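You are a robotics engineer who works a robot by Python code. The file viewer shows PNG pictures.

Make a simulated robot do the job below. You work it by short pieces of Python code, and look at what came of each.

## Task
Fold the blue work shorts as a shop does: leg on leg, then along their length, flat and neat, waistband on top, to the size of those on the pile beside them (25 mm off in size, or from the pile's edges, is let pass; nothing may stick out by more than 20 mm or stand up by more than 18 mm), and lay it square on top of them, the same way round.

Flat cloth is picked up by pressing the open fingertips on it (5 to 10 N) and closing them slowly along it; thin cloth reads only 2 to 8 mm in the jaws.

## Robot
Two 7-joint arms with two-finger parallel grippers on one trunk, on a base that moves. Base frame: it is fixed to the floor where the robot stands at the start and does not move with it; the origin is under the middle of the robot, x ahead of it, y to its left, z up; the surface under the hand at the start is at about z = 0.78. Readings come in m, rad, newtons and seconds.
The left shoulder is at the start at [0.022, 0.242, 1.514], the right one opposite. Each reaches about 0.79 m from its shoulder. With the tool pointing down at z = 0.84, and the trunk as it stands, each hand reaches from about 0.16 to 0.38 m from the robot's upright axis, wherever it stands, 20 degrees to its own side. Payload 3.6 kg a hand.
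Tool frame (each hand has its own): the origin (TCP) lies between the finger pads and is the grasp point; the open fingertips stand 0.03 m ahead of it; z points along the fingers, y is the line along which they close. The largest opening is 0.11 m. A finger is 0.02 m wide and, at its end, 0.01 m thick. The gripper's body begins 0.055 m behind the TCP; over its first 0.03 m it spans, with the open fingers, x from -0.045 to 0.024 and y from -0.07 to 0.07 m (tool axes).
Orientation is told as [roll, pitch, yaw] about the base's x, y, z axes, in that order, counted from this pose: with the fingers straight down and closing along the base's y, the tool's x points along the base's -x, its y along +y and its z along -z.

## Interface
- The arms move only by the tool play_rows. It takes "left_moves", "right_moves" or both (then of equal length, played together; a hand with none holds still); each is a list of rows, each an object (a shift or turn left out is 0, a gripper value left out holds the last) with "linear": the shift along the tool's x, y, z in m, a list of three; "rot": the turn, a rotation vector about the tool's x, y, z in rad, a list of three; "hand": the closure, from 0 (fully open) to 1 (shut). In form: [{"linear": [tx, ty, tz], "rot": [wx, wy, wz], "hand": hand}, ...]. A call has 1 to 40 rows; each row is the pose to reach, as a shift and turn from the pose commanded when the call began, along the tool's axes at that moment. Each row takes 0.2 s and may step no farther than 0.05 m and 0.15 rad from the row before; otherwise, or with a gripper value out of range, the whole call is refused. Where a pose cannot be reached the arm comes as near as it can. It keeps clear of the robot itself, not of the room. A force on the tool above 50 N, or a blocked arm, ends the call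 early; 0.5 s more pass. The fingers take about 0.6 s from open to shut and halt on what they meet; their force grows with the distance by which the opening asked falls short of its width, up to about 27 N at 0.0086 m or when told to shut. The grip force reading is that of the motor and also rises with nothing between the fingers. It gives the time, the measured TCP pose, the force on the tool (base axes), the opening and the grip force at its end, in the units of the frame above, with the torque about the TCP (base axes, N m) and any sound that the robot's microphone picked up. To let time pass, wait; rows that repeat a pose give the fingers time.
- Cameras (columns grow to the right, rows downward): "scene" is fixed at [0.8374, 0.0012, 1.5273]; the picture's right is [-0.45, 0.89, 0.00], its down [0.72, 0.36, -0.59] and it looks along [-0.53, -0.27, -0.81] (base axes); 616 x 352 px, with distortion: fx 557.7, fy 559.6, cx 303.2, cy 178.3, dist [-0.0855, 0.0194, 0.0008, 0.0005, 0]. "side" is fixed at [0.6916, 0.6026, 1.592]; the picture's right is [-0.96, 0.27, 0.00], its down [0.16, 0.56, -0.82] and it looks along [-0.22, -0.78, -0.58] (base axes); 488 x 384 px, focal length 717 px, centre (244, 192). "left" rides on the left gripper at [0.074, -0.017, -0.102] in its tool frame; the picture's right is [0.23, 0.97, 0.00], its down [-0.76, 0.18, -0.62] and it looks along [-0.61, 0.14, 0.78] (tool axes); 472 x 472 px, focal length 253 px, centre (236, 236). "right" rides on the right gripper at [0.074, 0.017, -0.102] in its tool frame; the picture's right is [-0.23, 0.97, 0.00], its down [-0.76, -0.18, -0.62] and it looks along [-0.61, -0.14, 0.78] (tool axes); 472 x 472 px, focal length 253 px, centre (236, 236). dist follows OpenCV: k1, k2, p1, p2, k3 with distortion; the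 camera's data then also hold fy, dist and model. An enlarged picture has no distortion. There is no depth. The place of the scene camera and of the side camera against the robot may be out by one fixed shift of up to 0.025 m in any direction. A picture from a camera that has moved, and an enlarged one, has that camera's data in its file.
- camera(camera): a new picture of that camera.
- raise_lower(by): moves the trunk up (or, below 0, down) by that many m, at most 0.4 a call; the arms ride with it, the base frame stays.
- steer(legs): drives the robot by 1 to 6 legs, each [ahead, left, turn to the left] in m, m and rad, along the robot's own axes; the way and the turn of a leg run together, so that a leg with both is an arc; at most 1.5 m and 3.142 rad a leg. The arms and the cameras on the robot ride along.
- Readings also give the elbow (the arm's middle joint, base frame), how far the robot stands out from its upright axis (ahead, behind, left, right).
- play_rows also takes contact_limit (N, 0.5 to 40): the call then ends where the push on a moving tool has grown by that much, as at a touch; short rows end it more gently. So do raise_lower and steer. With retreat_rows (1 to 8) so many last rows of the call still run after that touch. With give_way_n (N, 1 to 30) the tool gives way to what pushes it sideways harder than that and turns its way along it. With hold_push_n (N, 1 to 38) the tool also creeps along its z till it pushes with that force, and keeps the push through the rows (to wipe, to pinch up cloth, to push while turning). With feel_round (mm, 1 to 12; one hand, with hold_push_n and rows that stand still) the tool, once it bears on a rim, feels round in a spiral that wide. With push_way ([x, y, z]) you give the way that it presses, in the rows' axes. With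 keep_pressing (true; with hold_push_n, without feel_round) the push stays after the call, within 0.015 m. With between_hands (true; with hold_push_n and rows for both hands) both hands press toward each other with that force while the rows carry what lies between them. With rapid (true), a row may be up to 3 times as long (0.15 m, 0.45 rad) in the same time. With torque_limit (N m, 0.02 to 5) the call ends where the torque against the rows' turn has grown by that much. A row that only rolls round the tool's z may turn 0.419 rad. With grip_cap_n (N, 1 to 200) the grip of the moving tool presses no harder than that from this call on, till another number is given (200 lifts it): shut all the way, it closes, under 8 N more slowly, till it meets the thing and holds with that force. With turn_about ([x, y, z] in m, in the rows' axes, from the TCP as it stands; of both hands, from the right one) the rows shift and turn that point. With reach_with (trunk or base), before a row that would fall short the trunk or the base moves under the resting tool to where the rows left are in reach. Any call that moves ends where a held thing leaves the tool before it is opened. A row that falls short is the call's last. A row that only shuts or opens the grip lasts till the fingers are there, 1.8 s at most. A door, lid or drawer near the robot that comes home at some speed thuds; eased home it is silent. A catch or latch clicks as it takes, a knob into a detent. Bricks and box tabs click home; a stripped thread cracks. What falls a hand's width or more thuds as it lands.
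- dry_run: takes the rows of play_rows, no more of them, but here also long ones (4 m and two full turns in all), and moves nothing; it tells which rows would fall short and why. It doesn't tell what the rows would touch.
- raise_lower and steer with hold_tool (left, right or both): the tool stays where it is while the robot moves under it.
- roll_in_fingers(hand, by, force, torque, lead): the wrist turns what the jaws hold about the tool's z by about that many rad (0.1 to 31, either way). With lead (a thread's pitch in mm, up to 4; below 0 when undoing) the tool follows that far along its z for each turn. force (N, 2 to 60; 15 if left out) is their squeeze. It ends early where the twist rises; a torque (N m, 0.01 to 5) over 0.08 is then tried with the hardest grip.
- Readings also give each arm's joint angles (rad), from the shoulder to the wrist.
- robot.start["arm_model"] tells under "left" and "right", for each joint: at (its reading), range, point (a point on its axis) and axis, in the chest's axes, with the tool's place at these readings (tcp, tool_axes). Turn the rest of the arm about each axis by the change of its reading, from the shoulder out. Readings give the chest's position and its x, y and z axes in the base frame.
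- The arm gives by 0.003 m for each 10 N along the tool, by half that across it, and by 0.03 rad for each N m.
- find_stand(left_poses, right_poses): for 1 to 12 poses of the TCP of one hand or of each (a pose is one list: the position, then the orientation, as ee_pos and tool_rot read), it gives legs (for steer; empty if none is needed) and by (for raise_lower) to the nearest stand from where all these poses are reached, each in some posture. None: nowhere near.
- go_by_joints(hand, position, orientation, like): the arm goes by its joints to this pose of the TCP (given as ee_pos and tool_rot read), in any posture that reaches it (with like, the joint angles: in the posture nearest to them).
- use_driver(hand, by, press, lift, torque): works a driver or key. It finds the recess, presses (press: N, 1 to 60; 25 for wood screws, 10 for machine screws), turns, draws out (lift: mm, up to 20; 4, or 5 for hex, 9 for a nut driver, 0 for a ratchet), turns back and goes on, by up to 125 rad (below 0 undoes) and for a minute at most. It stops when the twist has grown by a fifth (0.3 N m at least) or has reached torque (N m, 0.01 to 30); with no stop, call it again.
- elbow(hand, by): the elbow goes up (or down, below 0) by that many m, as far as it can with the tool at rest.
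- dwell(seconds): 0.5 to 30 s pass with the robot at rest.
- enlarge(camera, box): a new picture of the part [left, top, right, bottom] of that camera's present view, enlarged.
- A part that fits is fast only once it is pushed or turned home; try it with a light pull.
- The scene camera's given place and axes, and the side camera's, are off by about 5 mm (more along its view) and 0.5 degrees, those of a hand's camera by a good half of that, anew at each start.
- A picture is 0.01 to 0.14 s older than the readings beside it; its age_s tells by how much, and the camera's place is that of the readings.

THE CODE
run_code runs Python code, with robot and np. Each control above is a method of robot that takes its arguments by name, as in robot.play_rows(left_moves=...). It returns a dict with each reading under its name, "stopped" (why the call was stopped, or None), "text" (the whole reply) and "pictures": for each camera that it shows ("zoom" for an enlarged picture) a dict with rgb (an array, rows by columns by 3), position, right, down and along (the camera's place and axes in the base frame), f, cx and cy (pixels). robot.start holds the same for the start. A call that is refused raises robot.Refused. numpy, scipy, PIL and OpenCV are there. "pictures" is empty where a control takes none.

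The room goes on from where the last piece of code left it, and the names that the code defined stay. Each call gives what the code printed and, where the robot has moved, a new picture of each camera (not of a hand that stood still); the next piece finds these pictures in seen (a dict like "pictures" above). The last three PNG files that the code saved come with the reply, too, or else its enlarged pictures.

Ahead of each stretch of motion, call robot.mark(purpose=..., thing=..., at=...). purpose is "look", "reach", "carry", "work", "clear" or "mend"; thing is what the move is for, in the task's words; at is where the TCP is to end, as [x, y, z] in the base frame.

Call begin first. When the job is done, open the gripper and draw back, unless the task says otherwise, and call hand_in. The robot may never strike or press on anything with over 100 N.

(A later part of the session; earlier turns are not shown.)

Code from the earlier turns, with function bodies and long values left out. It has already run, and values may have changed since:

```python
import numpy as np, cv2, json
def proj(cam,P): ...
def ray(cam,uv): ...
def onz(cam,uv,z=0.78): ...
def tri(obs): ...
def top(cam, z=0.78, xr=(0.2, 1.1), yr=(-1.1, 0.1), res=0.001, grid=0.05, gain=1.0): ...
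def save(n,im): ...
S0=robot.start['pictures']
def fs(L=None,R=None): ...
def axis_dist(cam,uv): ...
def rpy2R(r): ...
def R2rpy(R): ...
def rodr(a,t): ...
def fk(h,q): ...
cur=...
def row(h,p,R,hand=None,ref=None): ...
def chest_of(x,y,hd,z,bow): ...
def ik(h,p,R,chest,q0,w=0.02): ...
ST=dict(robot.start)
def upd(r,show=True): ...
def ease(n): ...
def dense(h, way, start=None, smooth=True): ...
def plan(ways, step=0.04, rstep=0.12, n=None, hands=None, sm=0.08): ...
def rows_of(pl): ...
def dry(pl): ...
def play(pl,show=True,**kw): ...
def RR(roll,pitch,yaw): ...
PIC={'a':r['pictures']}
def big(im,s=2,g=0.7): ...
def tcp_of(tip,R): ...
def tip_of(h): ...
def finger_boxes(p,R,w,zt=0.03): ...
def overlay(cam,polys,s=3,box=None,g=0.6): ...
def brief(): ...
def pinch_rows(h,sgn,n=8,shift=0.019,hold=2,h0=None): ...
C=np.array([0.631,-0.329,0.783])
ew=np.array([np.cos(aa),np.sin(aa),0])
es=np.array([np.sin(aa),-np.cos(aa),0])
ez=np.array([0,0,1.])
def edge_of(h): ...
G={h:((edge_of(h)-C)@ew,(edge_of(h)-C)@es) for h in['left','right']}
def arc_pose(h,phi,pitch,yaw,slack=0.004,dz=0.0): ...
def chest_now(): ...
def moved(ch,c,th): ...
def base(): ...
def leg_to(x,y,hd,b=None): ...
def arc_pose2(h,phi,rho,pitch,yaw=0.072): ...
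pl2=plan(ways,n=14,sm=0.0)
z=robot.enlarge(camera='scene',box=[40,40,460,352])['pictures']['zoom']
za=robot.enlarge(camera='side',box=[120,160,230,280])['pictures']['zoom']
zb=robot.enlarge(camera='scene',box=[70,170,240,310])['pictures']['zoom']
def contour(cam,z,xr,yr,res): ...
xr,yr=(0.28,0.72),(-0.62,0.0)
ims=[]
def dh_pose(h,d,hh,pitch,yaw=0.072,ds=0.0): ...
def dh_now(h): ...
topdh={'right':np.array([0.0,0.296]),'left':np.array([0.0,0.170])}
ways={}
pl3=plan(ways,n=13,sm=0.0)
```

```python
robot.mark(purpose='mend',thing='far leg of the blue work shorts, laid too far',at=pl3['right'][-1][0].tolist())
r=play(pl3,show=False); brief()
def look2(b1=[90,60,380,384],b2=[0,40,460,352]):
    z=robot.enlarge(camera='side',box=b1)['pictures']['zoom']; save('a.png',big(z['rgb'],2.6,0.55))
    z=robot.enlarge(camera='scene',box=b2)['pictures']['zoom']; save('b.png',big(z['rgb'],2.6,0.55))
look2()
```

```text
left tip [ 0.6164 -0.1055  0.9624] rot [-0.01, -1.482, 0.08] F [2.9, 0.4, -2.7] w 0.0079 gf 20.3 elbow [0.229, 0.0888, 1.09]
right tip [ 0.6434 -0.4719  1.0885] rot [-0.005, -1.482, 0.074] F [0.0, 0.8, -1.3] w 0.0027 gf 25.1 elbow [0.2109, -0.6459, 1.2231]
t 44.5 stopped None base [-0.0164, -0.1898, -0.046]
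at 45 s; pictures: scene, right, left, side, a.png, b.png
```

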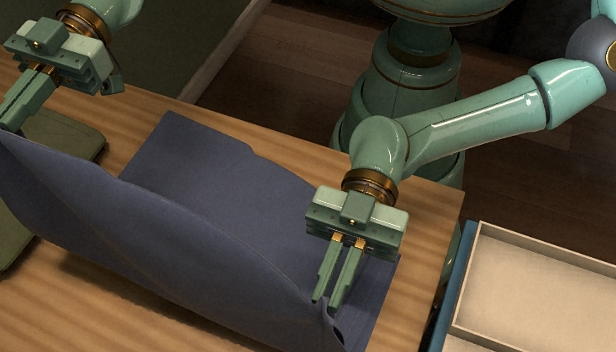

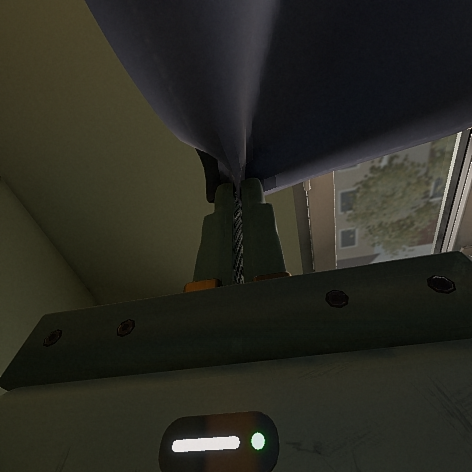

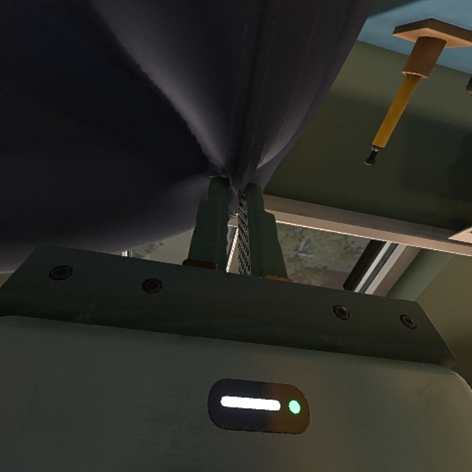

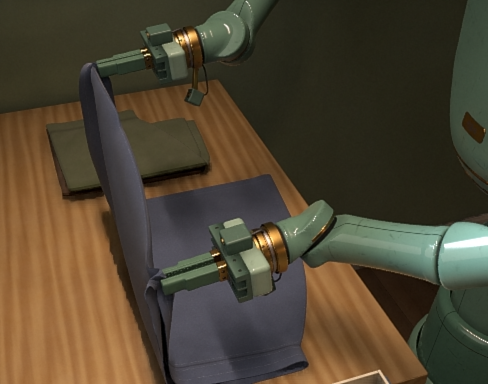

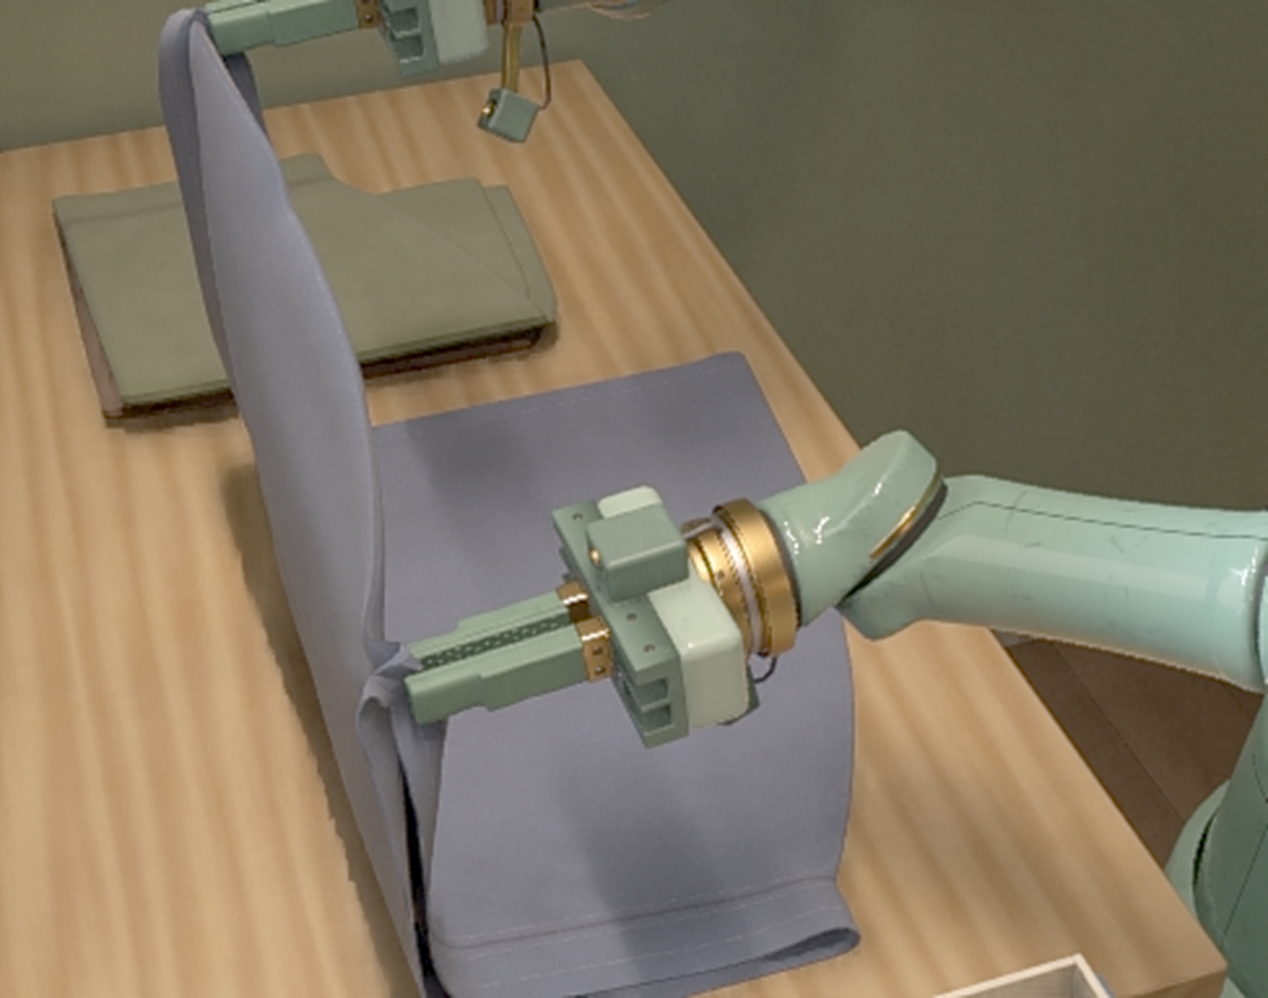

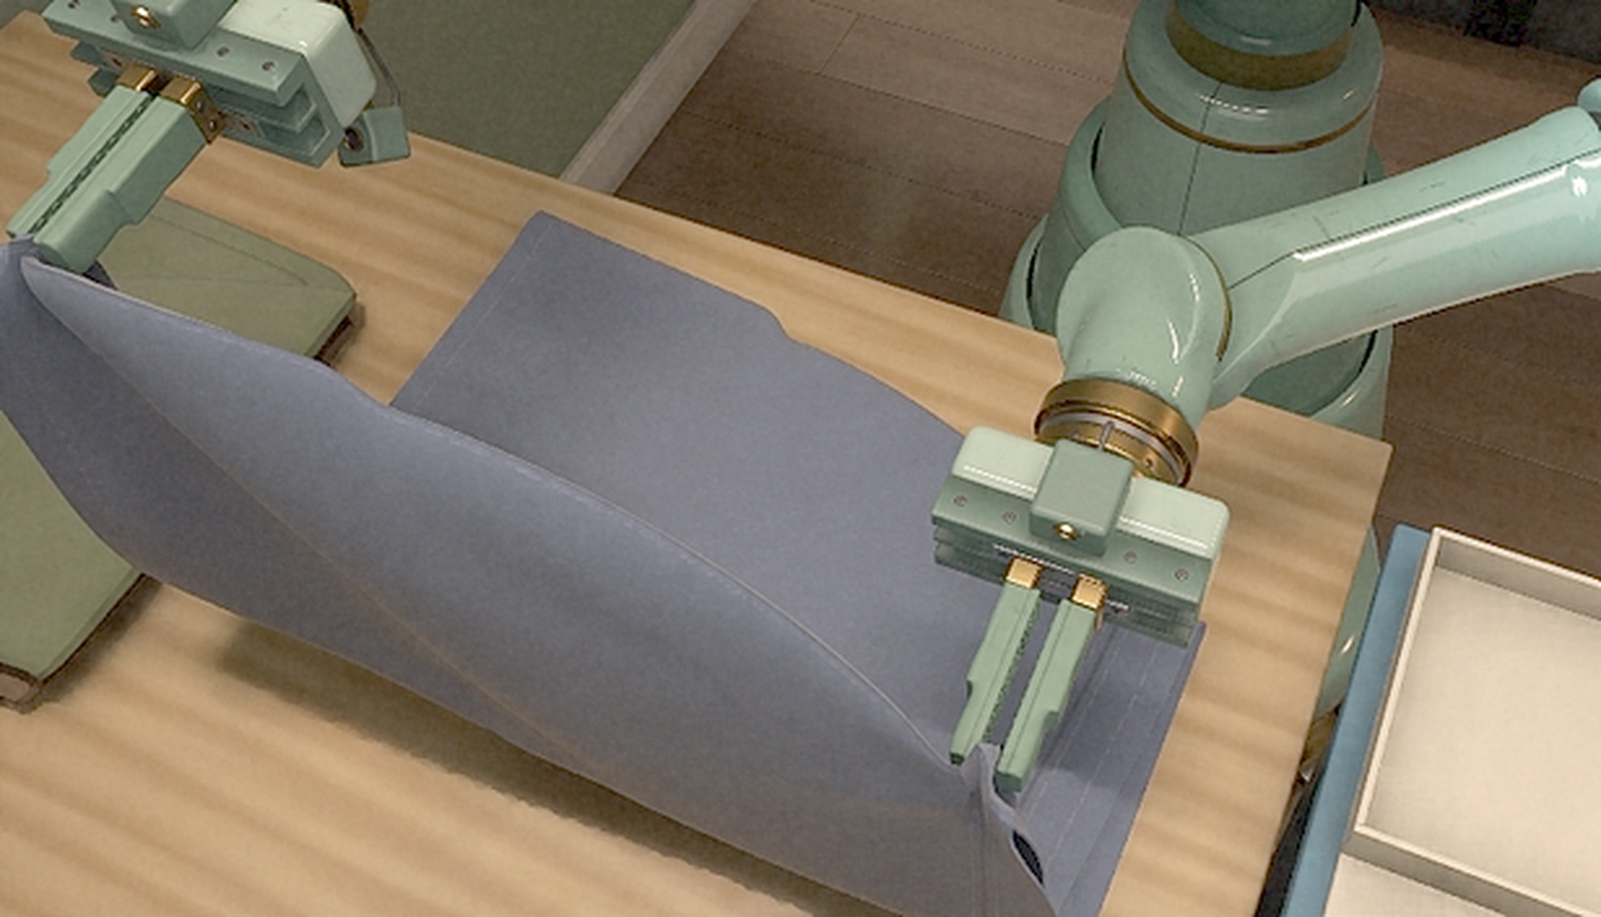

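```python
mid={'right':np.array([0.125,0.168]),'left':np.array([0.064,0.104])}
ways={h:[dh_pose(h,*(dh_now(h)+(mid[h]-dh_now(h))*t),-1.48) for t in (0.5,1)] for h in G}
pl4=plan(ways,n=10,sm=0.0); print(dry(pl4))
robot.mark(purpose='work',thing='far leg of the blue work shorts, folded onto the near leg',at=dh_pose('right',0.235,0.055,-1.25)[0].tolist())
r=play(pl4,show=False); brief(); look2()
```

```text
every row is in reach
left tip [ 0.5507 -0.1102  0.8972] rot [-0.009, -1.482, 0.082] F [3.0, 0.3, -2.7] w 0.0079 gf 20.0 elbow [0.188, 0.0791, 1.0621]
right tip [ 0.5172 -0.4806  0.9613] rot [-0.007, -1.475, 0.077] F [0.2, 0.6, -0.3] w 0.0027 gf 25.2 elbow [0.1459, -0.659, 1.168]
t 49.2 stopped None base [-0.0164, -0.1898, -0.046]
at 50 s; pictures: scene, right, left, side, a.png, b.png
```

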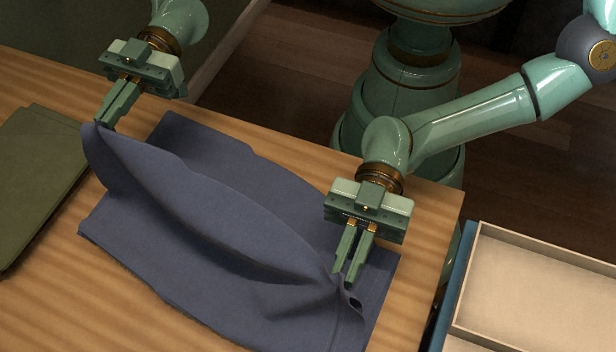

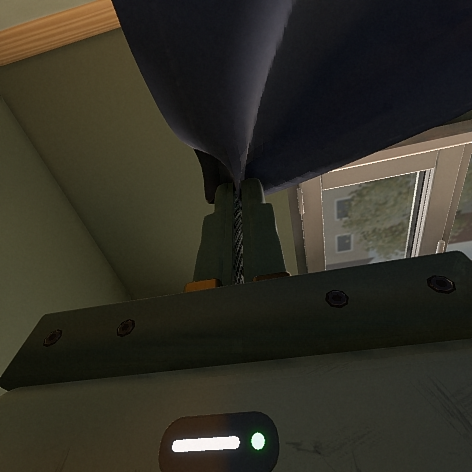

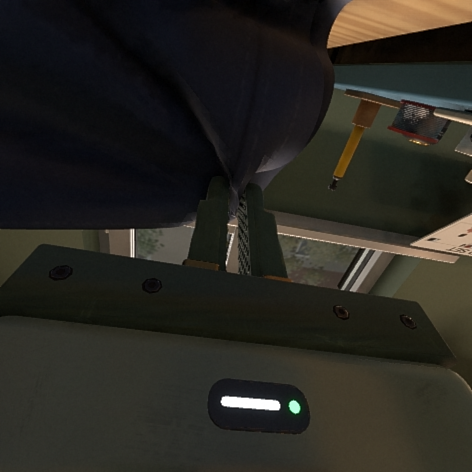

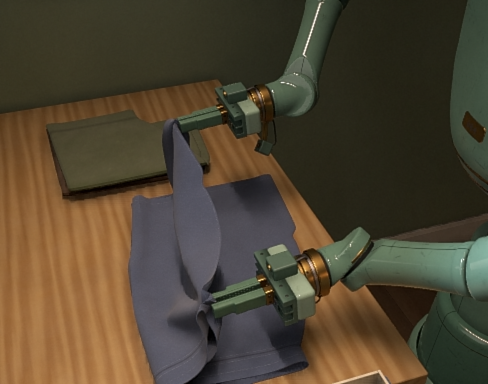

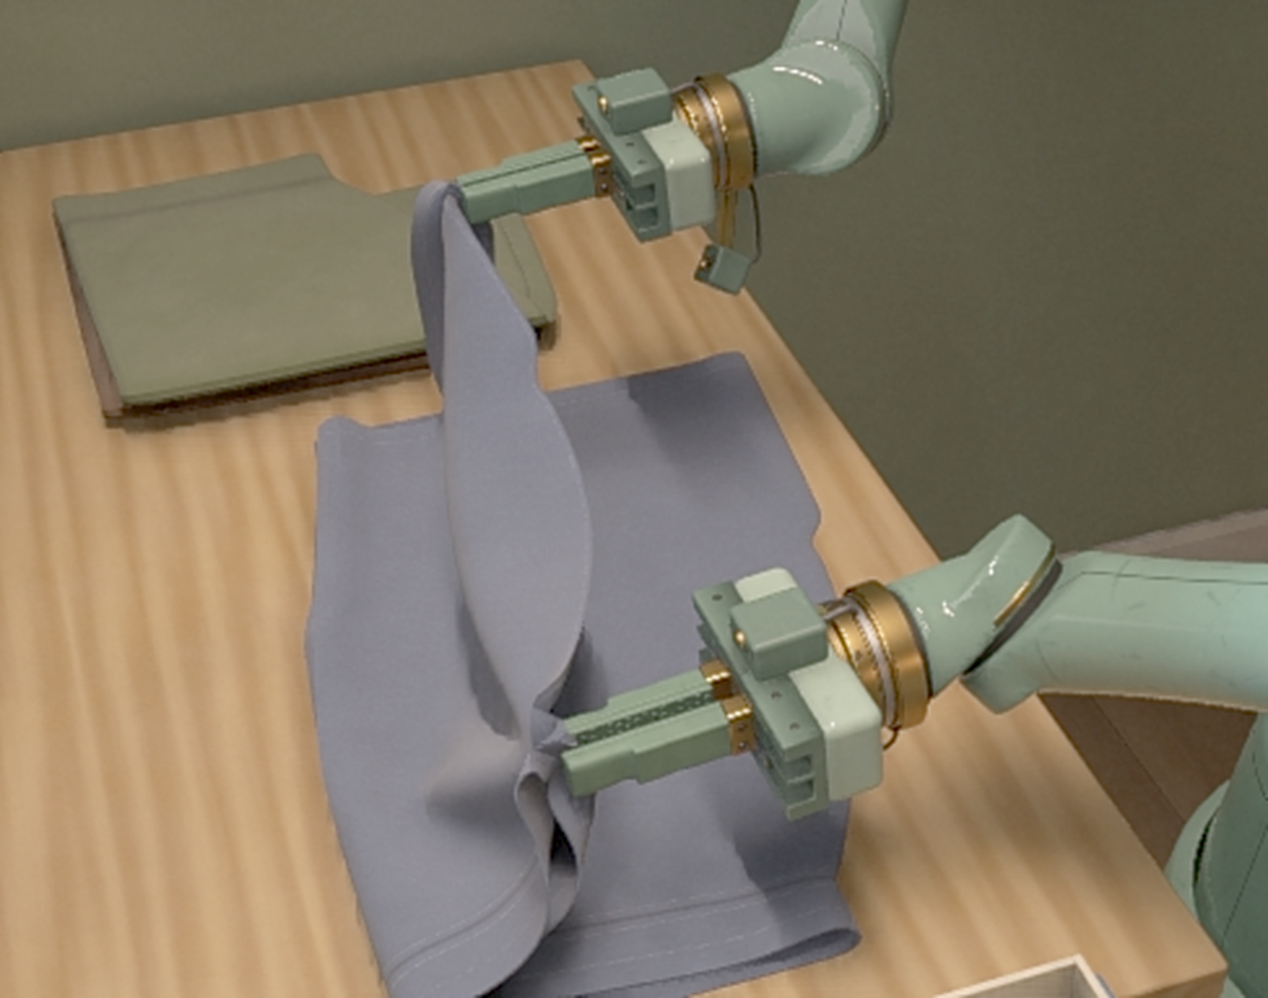

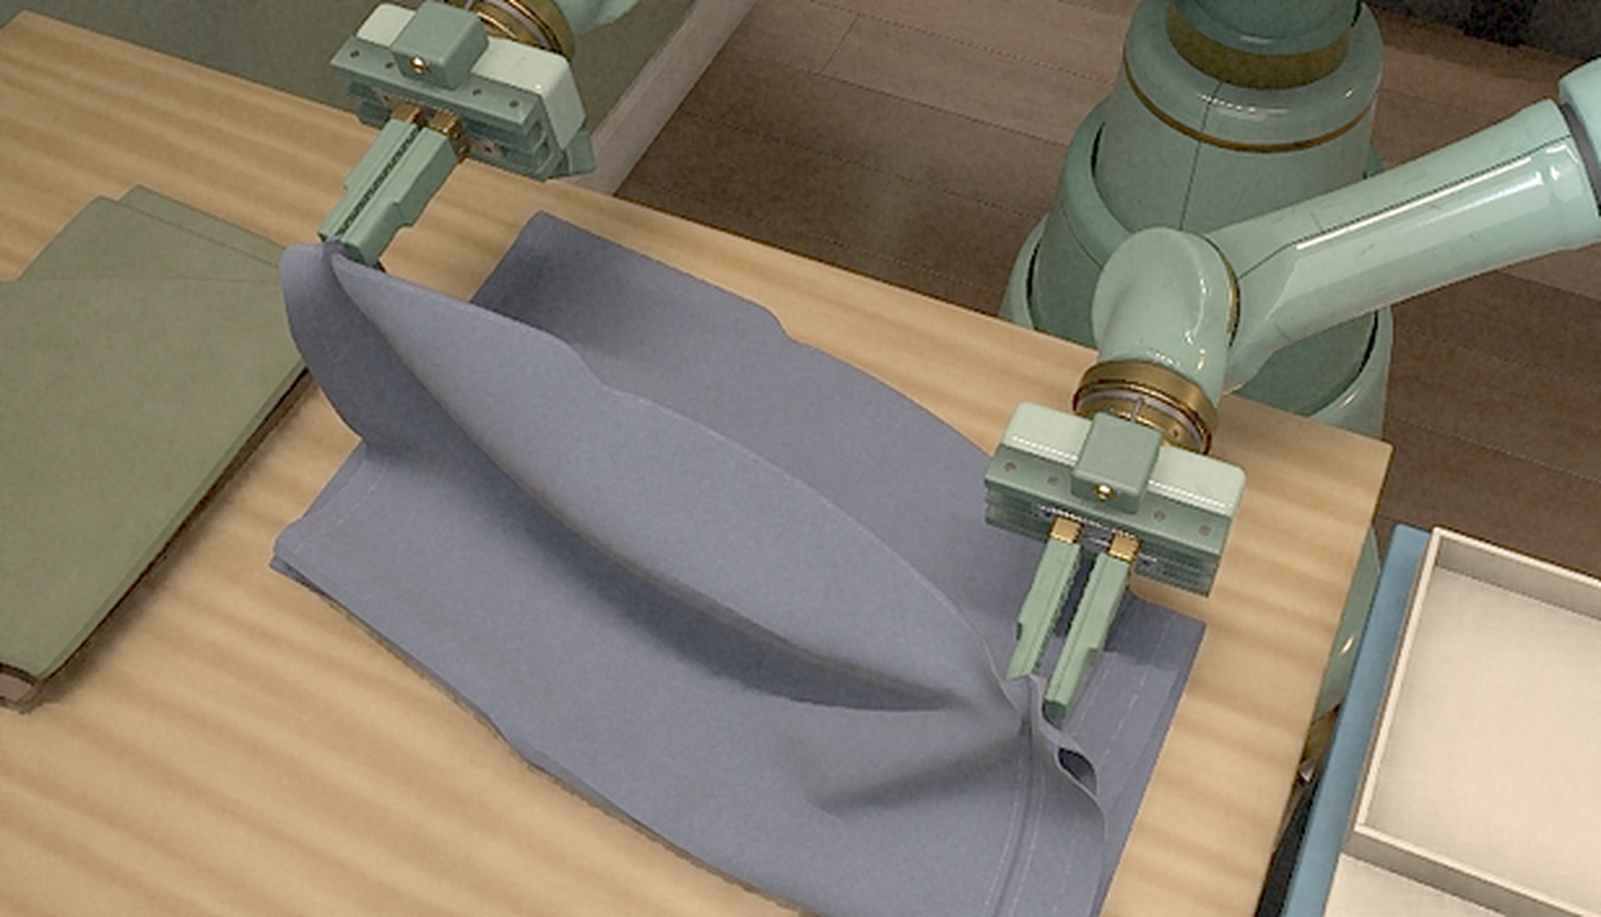

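```python
def topcmp(name='c.png',z=0.786,xr=(0.28,0.72),yr=(-0.62,0.0),res=0.0007,pics=None):
    ims=[]
    for k in['scene','side']:
        cam=pics[k] if pics else robot.camera(camera=k)['pictures'][k]
        im=top(cam,z=z,xr=xr,yr=yr,res=res,grid=0.05,gain=1.7).copy()
        cv2.drawContours(im,[contour(S0[k],z,xr,yr,res)],-1,(255,0,0),1); ims.append(im)
    save(name,np.vstack(ims))
topcmp()
zb=robot.enlarge(camera='scene',box=[60,190,300,352])['pictures']['zoom']; save('b.png',big(zb['rgb'],2.4,0.55))
```

```text
at 50 s; pictures: c.png, b.png
```

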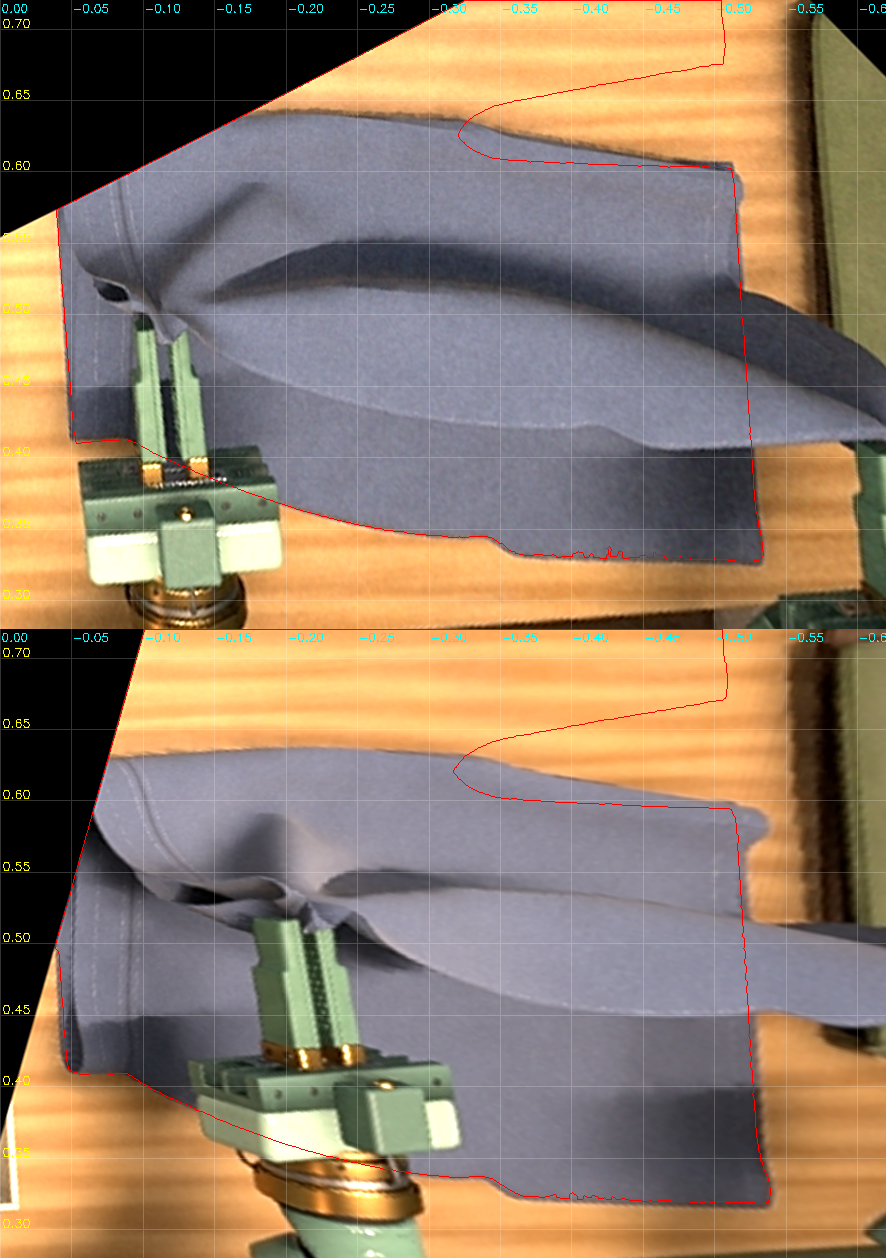

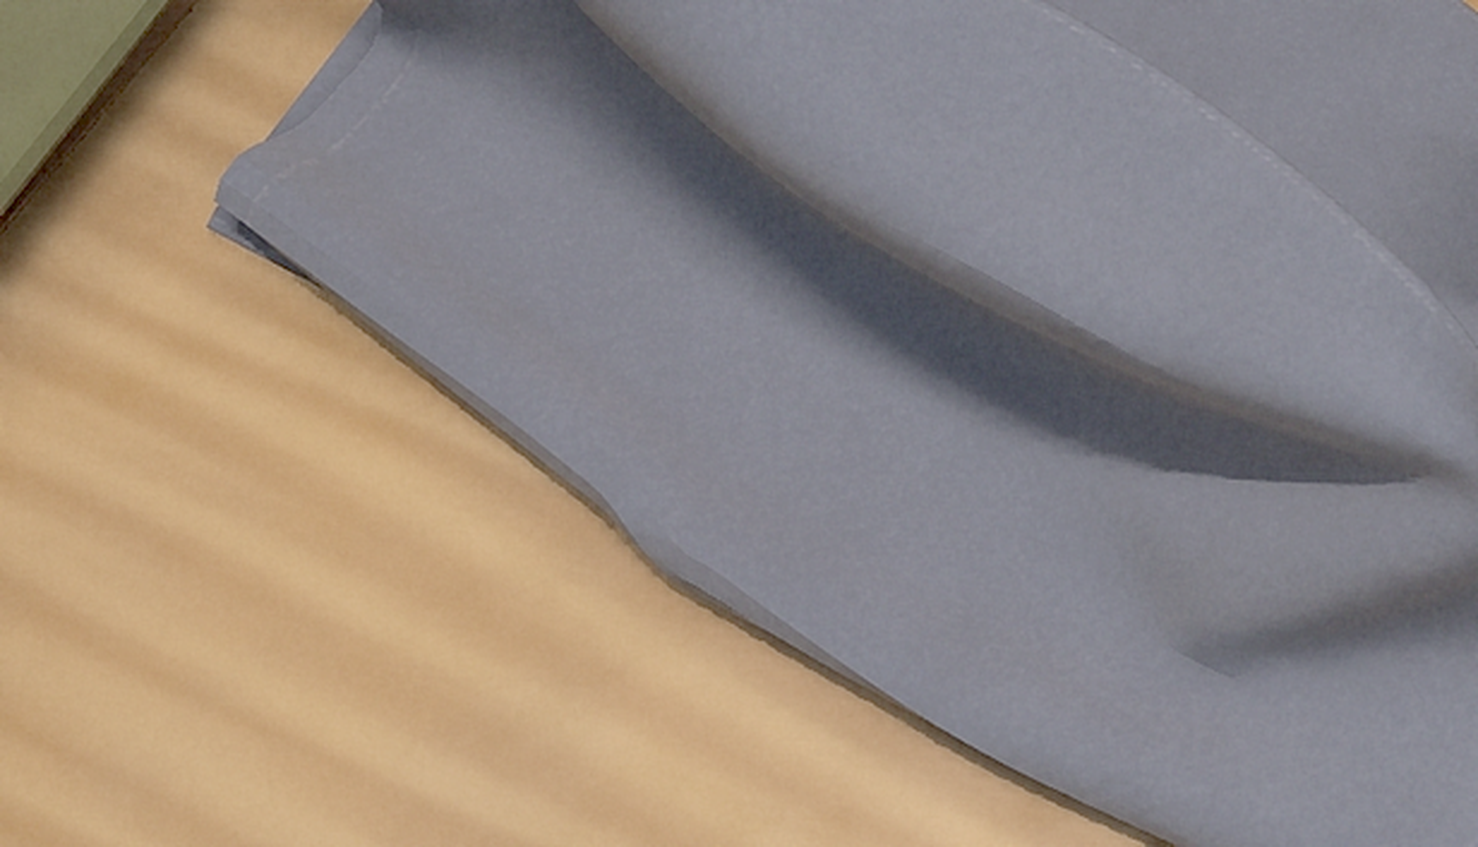

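```python
wp={'right':[(0.175,0.128,-1.48),(0.215,0.09,-1.36),(0.247,0.057,-1.22)],'left':[(0.095,0.093,-1.44),(0.118,0.070,-1.30),(0.138,0.048,-1.17)]}
ways={h:[dh_pose(h,d,hh,pt,ds=(0.003 if h=='right' else -0.003)) for d,hh,pt in wp[h]] for h in G}
pl5=plan(ways,n=10,sm=0.05); print(dry(pl5))
for h in G: print([np.round((p+R@[0.074,0,-0.102])[[0,2]],3).tolist() for p,R,_ in pl5[h]])
r=play(pl5,show=False); brief(); look2(); topcmp()
```

```text
every row is in reach
[[0.409, 0.835], [0.402, 0.833], [0.393, 0.832], [0.383, 0.83], [0.371, 0.829], [0.359, 0.827], [0.349, 0.826], [0.34, 0.825], [0.334, 0.824], [0.33, 0.824]]
[[0.373, 0.895], [0.363, 0.887], [0.349, 0.875], [0.334, 0.862], [0.315, 0.852], [0.296, 0.843], [0.279, 0.836], [0.266, 0.831], [0.256, 0.827], [0.25, 0.825]]
left tip [ 0.4803 -0.1136  0.8405] rot [-0.007, -1.169, 0.077] F [1.9, -0.1, -2.3] w 0.0079 gf 20.2 elbow [0.156, 0.1039, 1.0503]
right tip [ 0.3993 -0.4904  0.8499] rot [0.002, -1.227, 0.072] F [0.5, 1.2, 0.1] w 0.0027 gf 24.9 elbow [0.1009, -0.6649, 1.148]
t 52.2 stopped None base [-0.0164, -0.1898, -0.046]
at 53 s; pictures: scene, right, left, side, a.png, b.png, c.png
```

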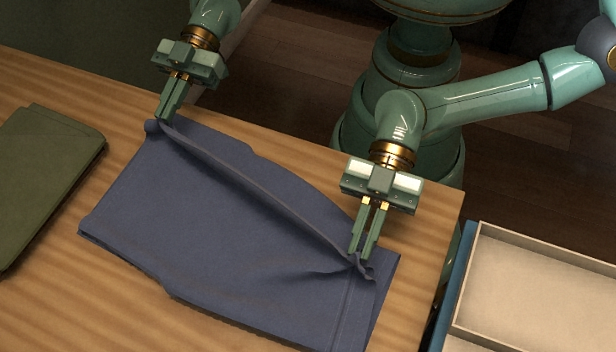

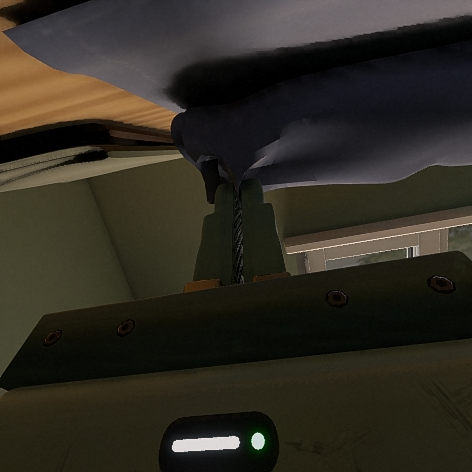

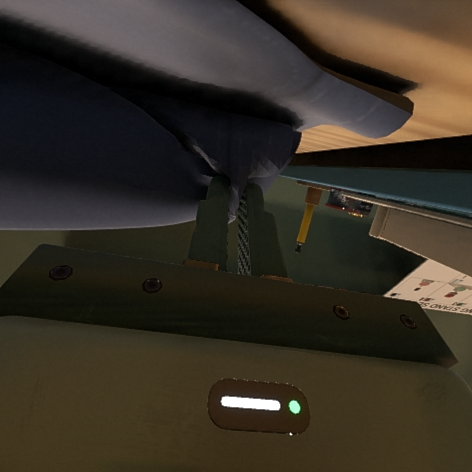

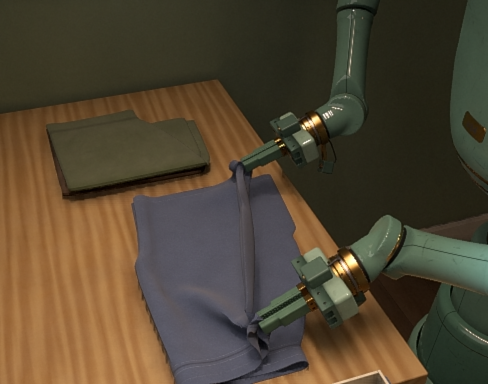

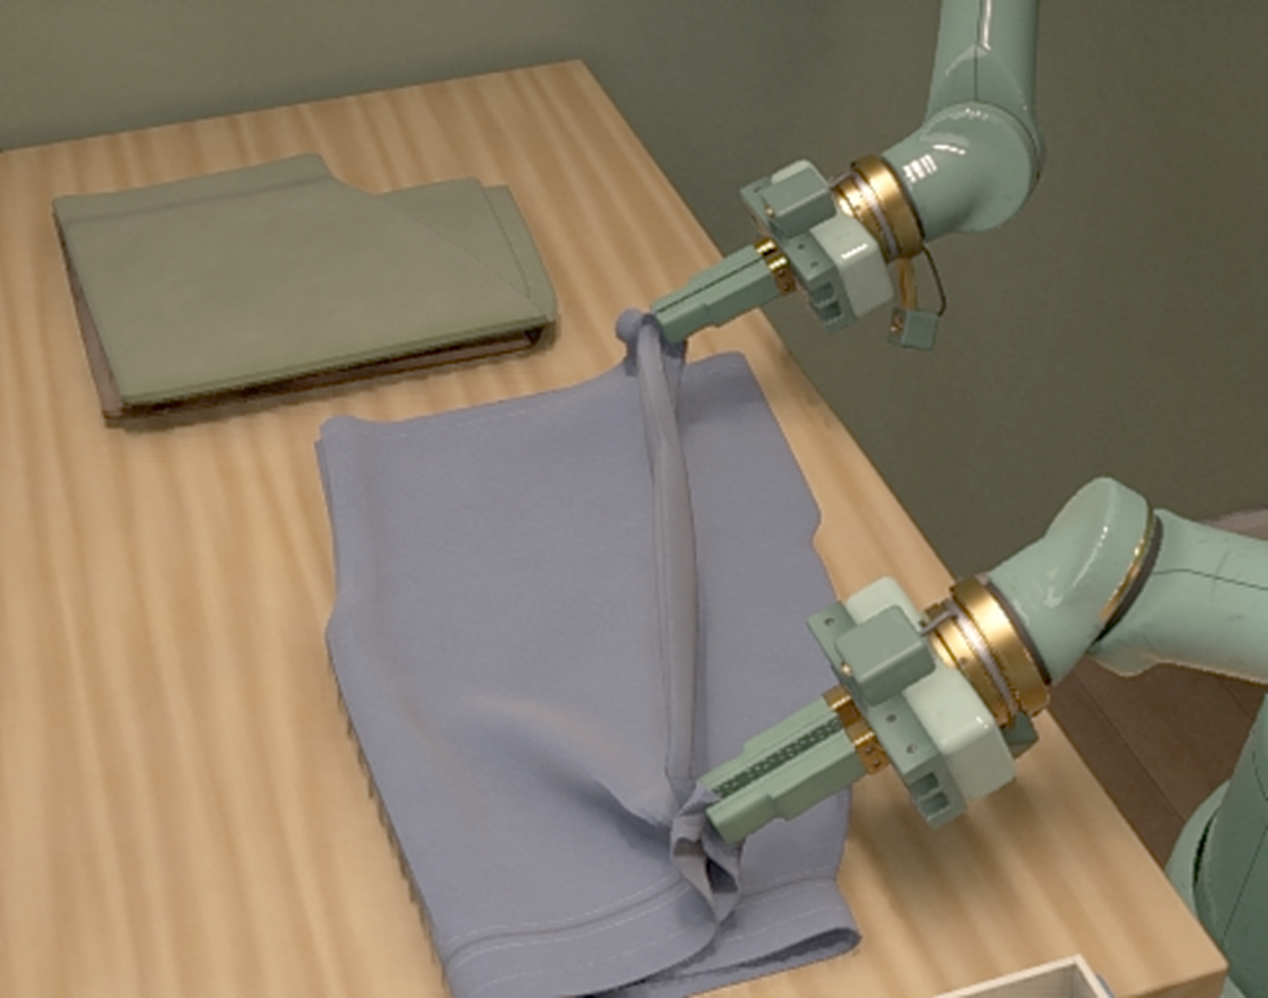

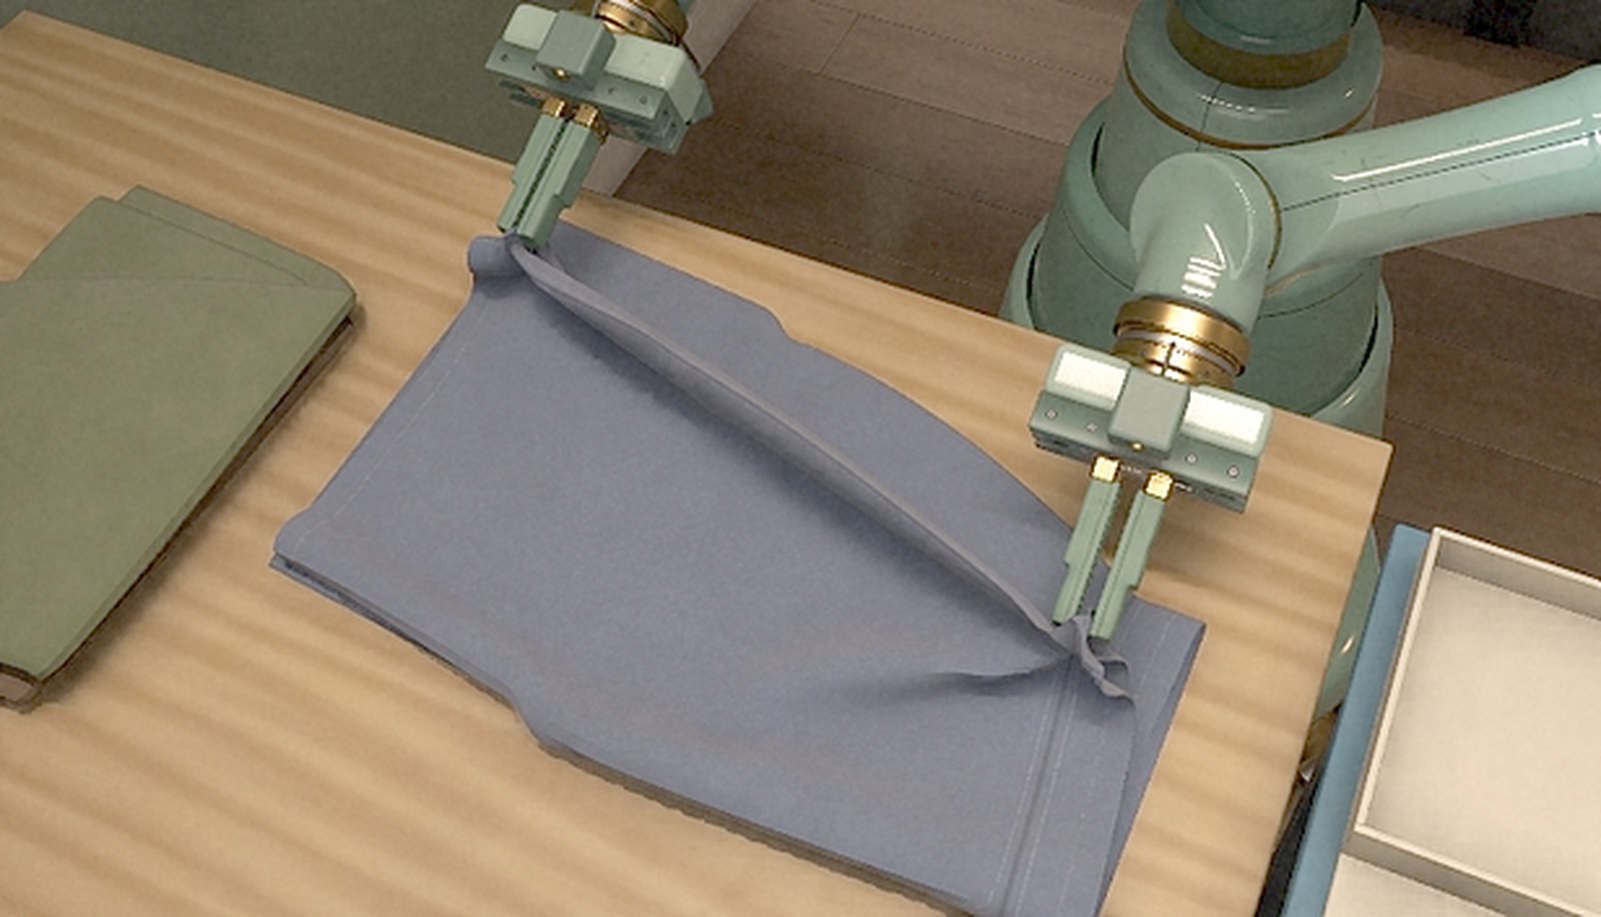

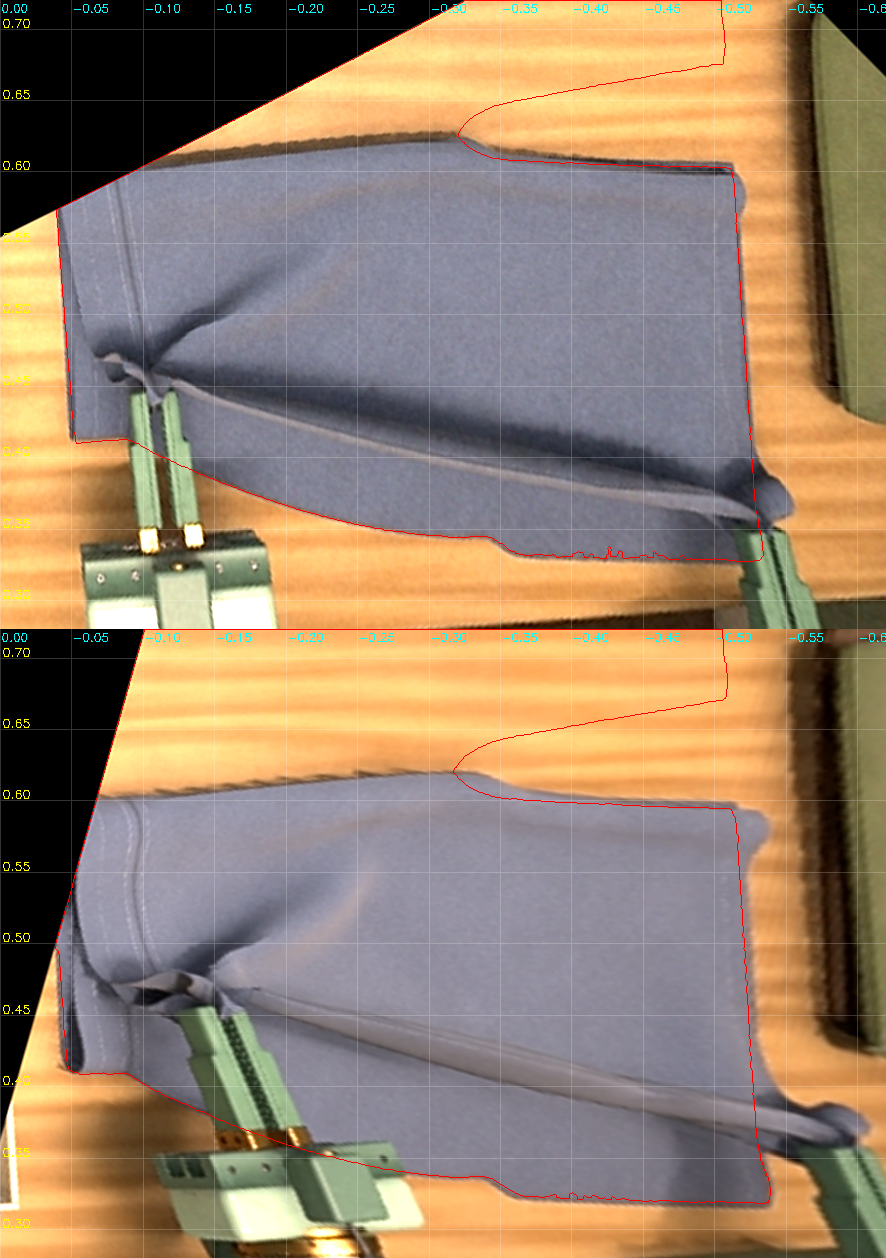

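```python
pl6={}
for h in G:
    t0=tip_of(h); p0=R2rpy(cur[h][1])[1]; L=[]
    for dx,dz,dp,hd in [(-0.004,-0.001,0,0.9),(-0.010,-0.002,0,0.75),(-0.018,-0.001,0,0.62),(-0.034,0.005,0.02,0.58),(-0.055,0.017,0.07,0.55),(-0.074,0.035,0.14,0.52),(-0.086,0.055,0.21,0.5),(-0.090,0.068,0.25,0.5)]:
        R=RR(0,p0+dp,0.072); L.append((tcp_of(t0+dx*ew+dz*ez,R),R,hd))
    pl6[h]=L
print(dry(pl6))
robot.mark(purpose='clear',thing='far leg of the blue work shorts',at=pl6['right'][-1][0].tolist())
r=play(pl6,show=False); brief(); look2(); topcmp()
```

```text
every row is in reach
left tip [ 0.3903 -0.1196  0.9086] rot [0.004, -0.918, 0.067] F [1.4, 0.6, -1.6] w 0.0559 gf 0.1 elbow [0.102, 0.1339, 1.04]
right tip [ 0.3094 -0.4975  0.9177] rot [-0.005, -0.972, 0.073] F [0.0, 0.2, -0.1] w 0.0559 gf 0.0 elbow [0.056, -0.7201, 1.2269]
t 54.8 stopped None base [-0.0164, -0.1898, -0.046]
at 55 s; pictures: scene, right, left, side, a.png, b.png, c.png
```

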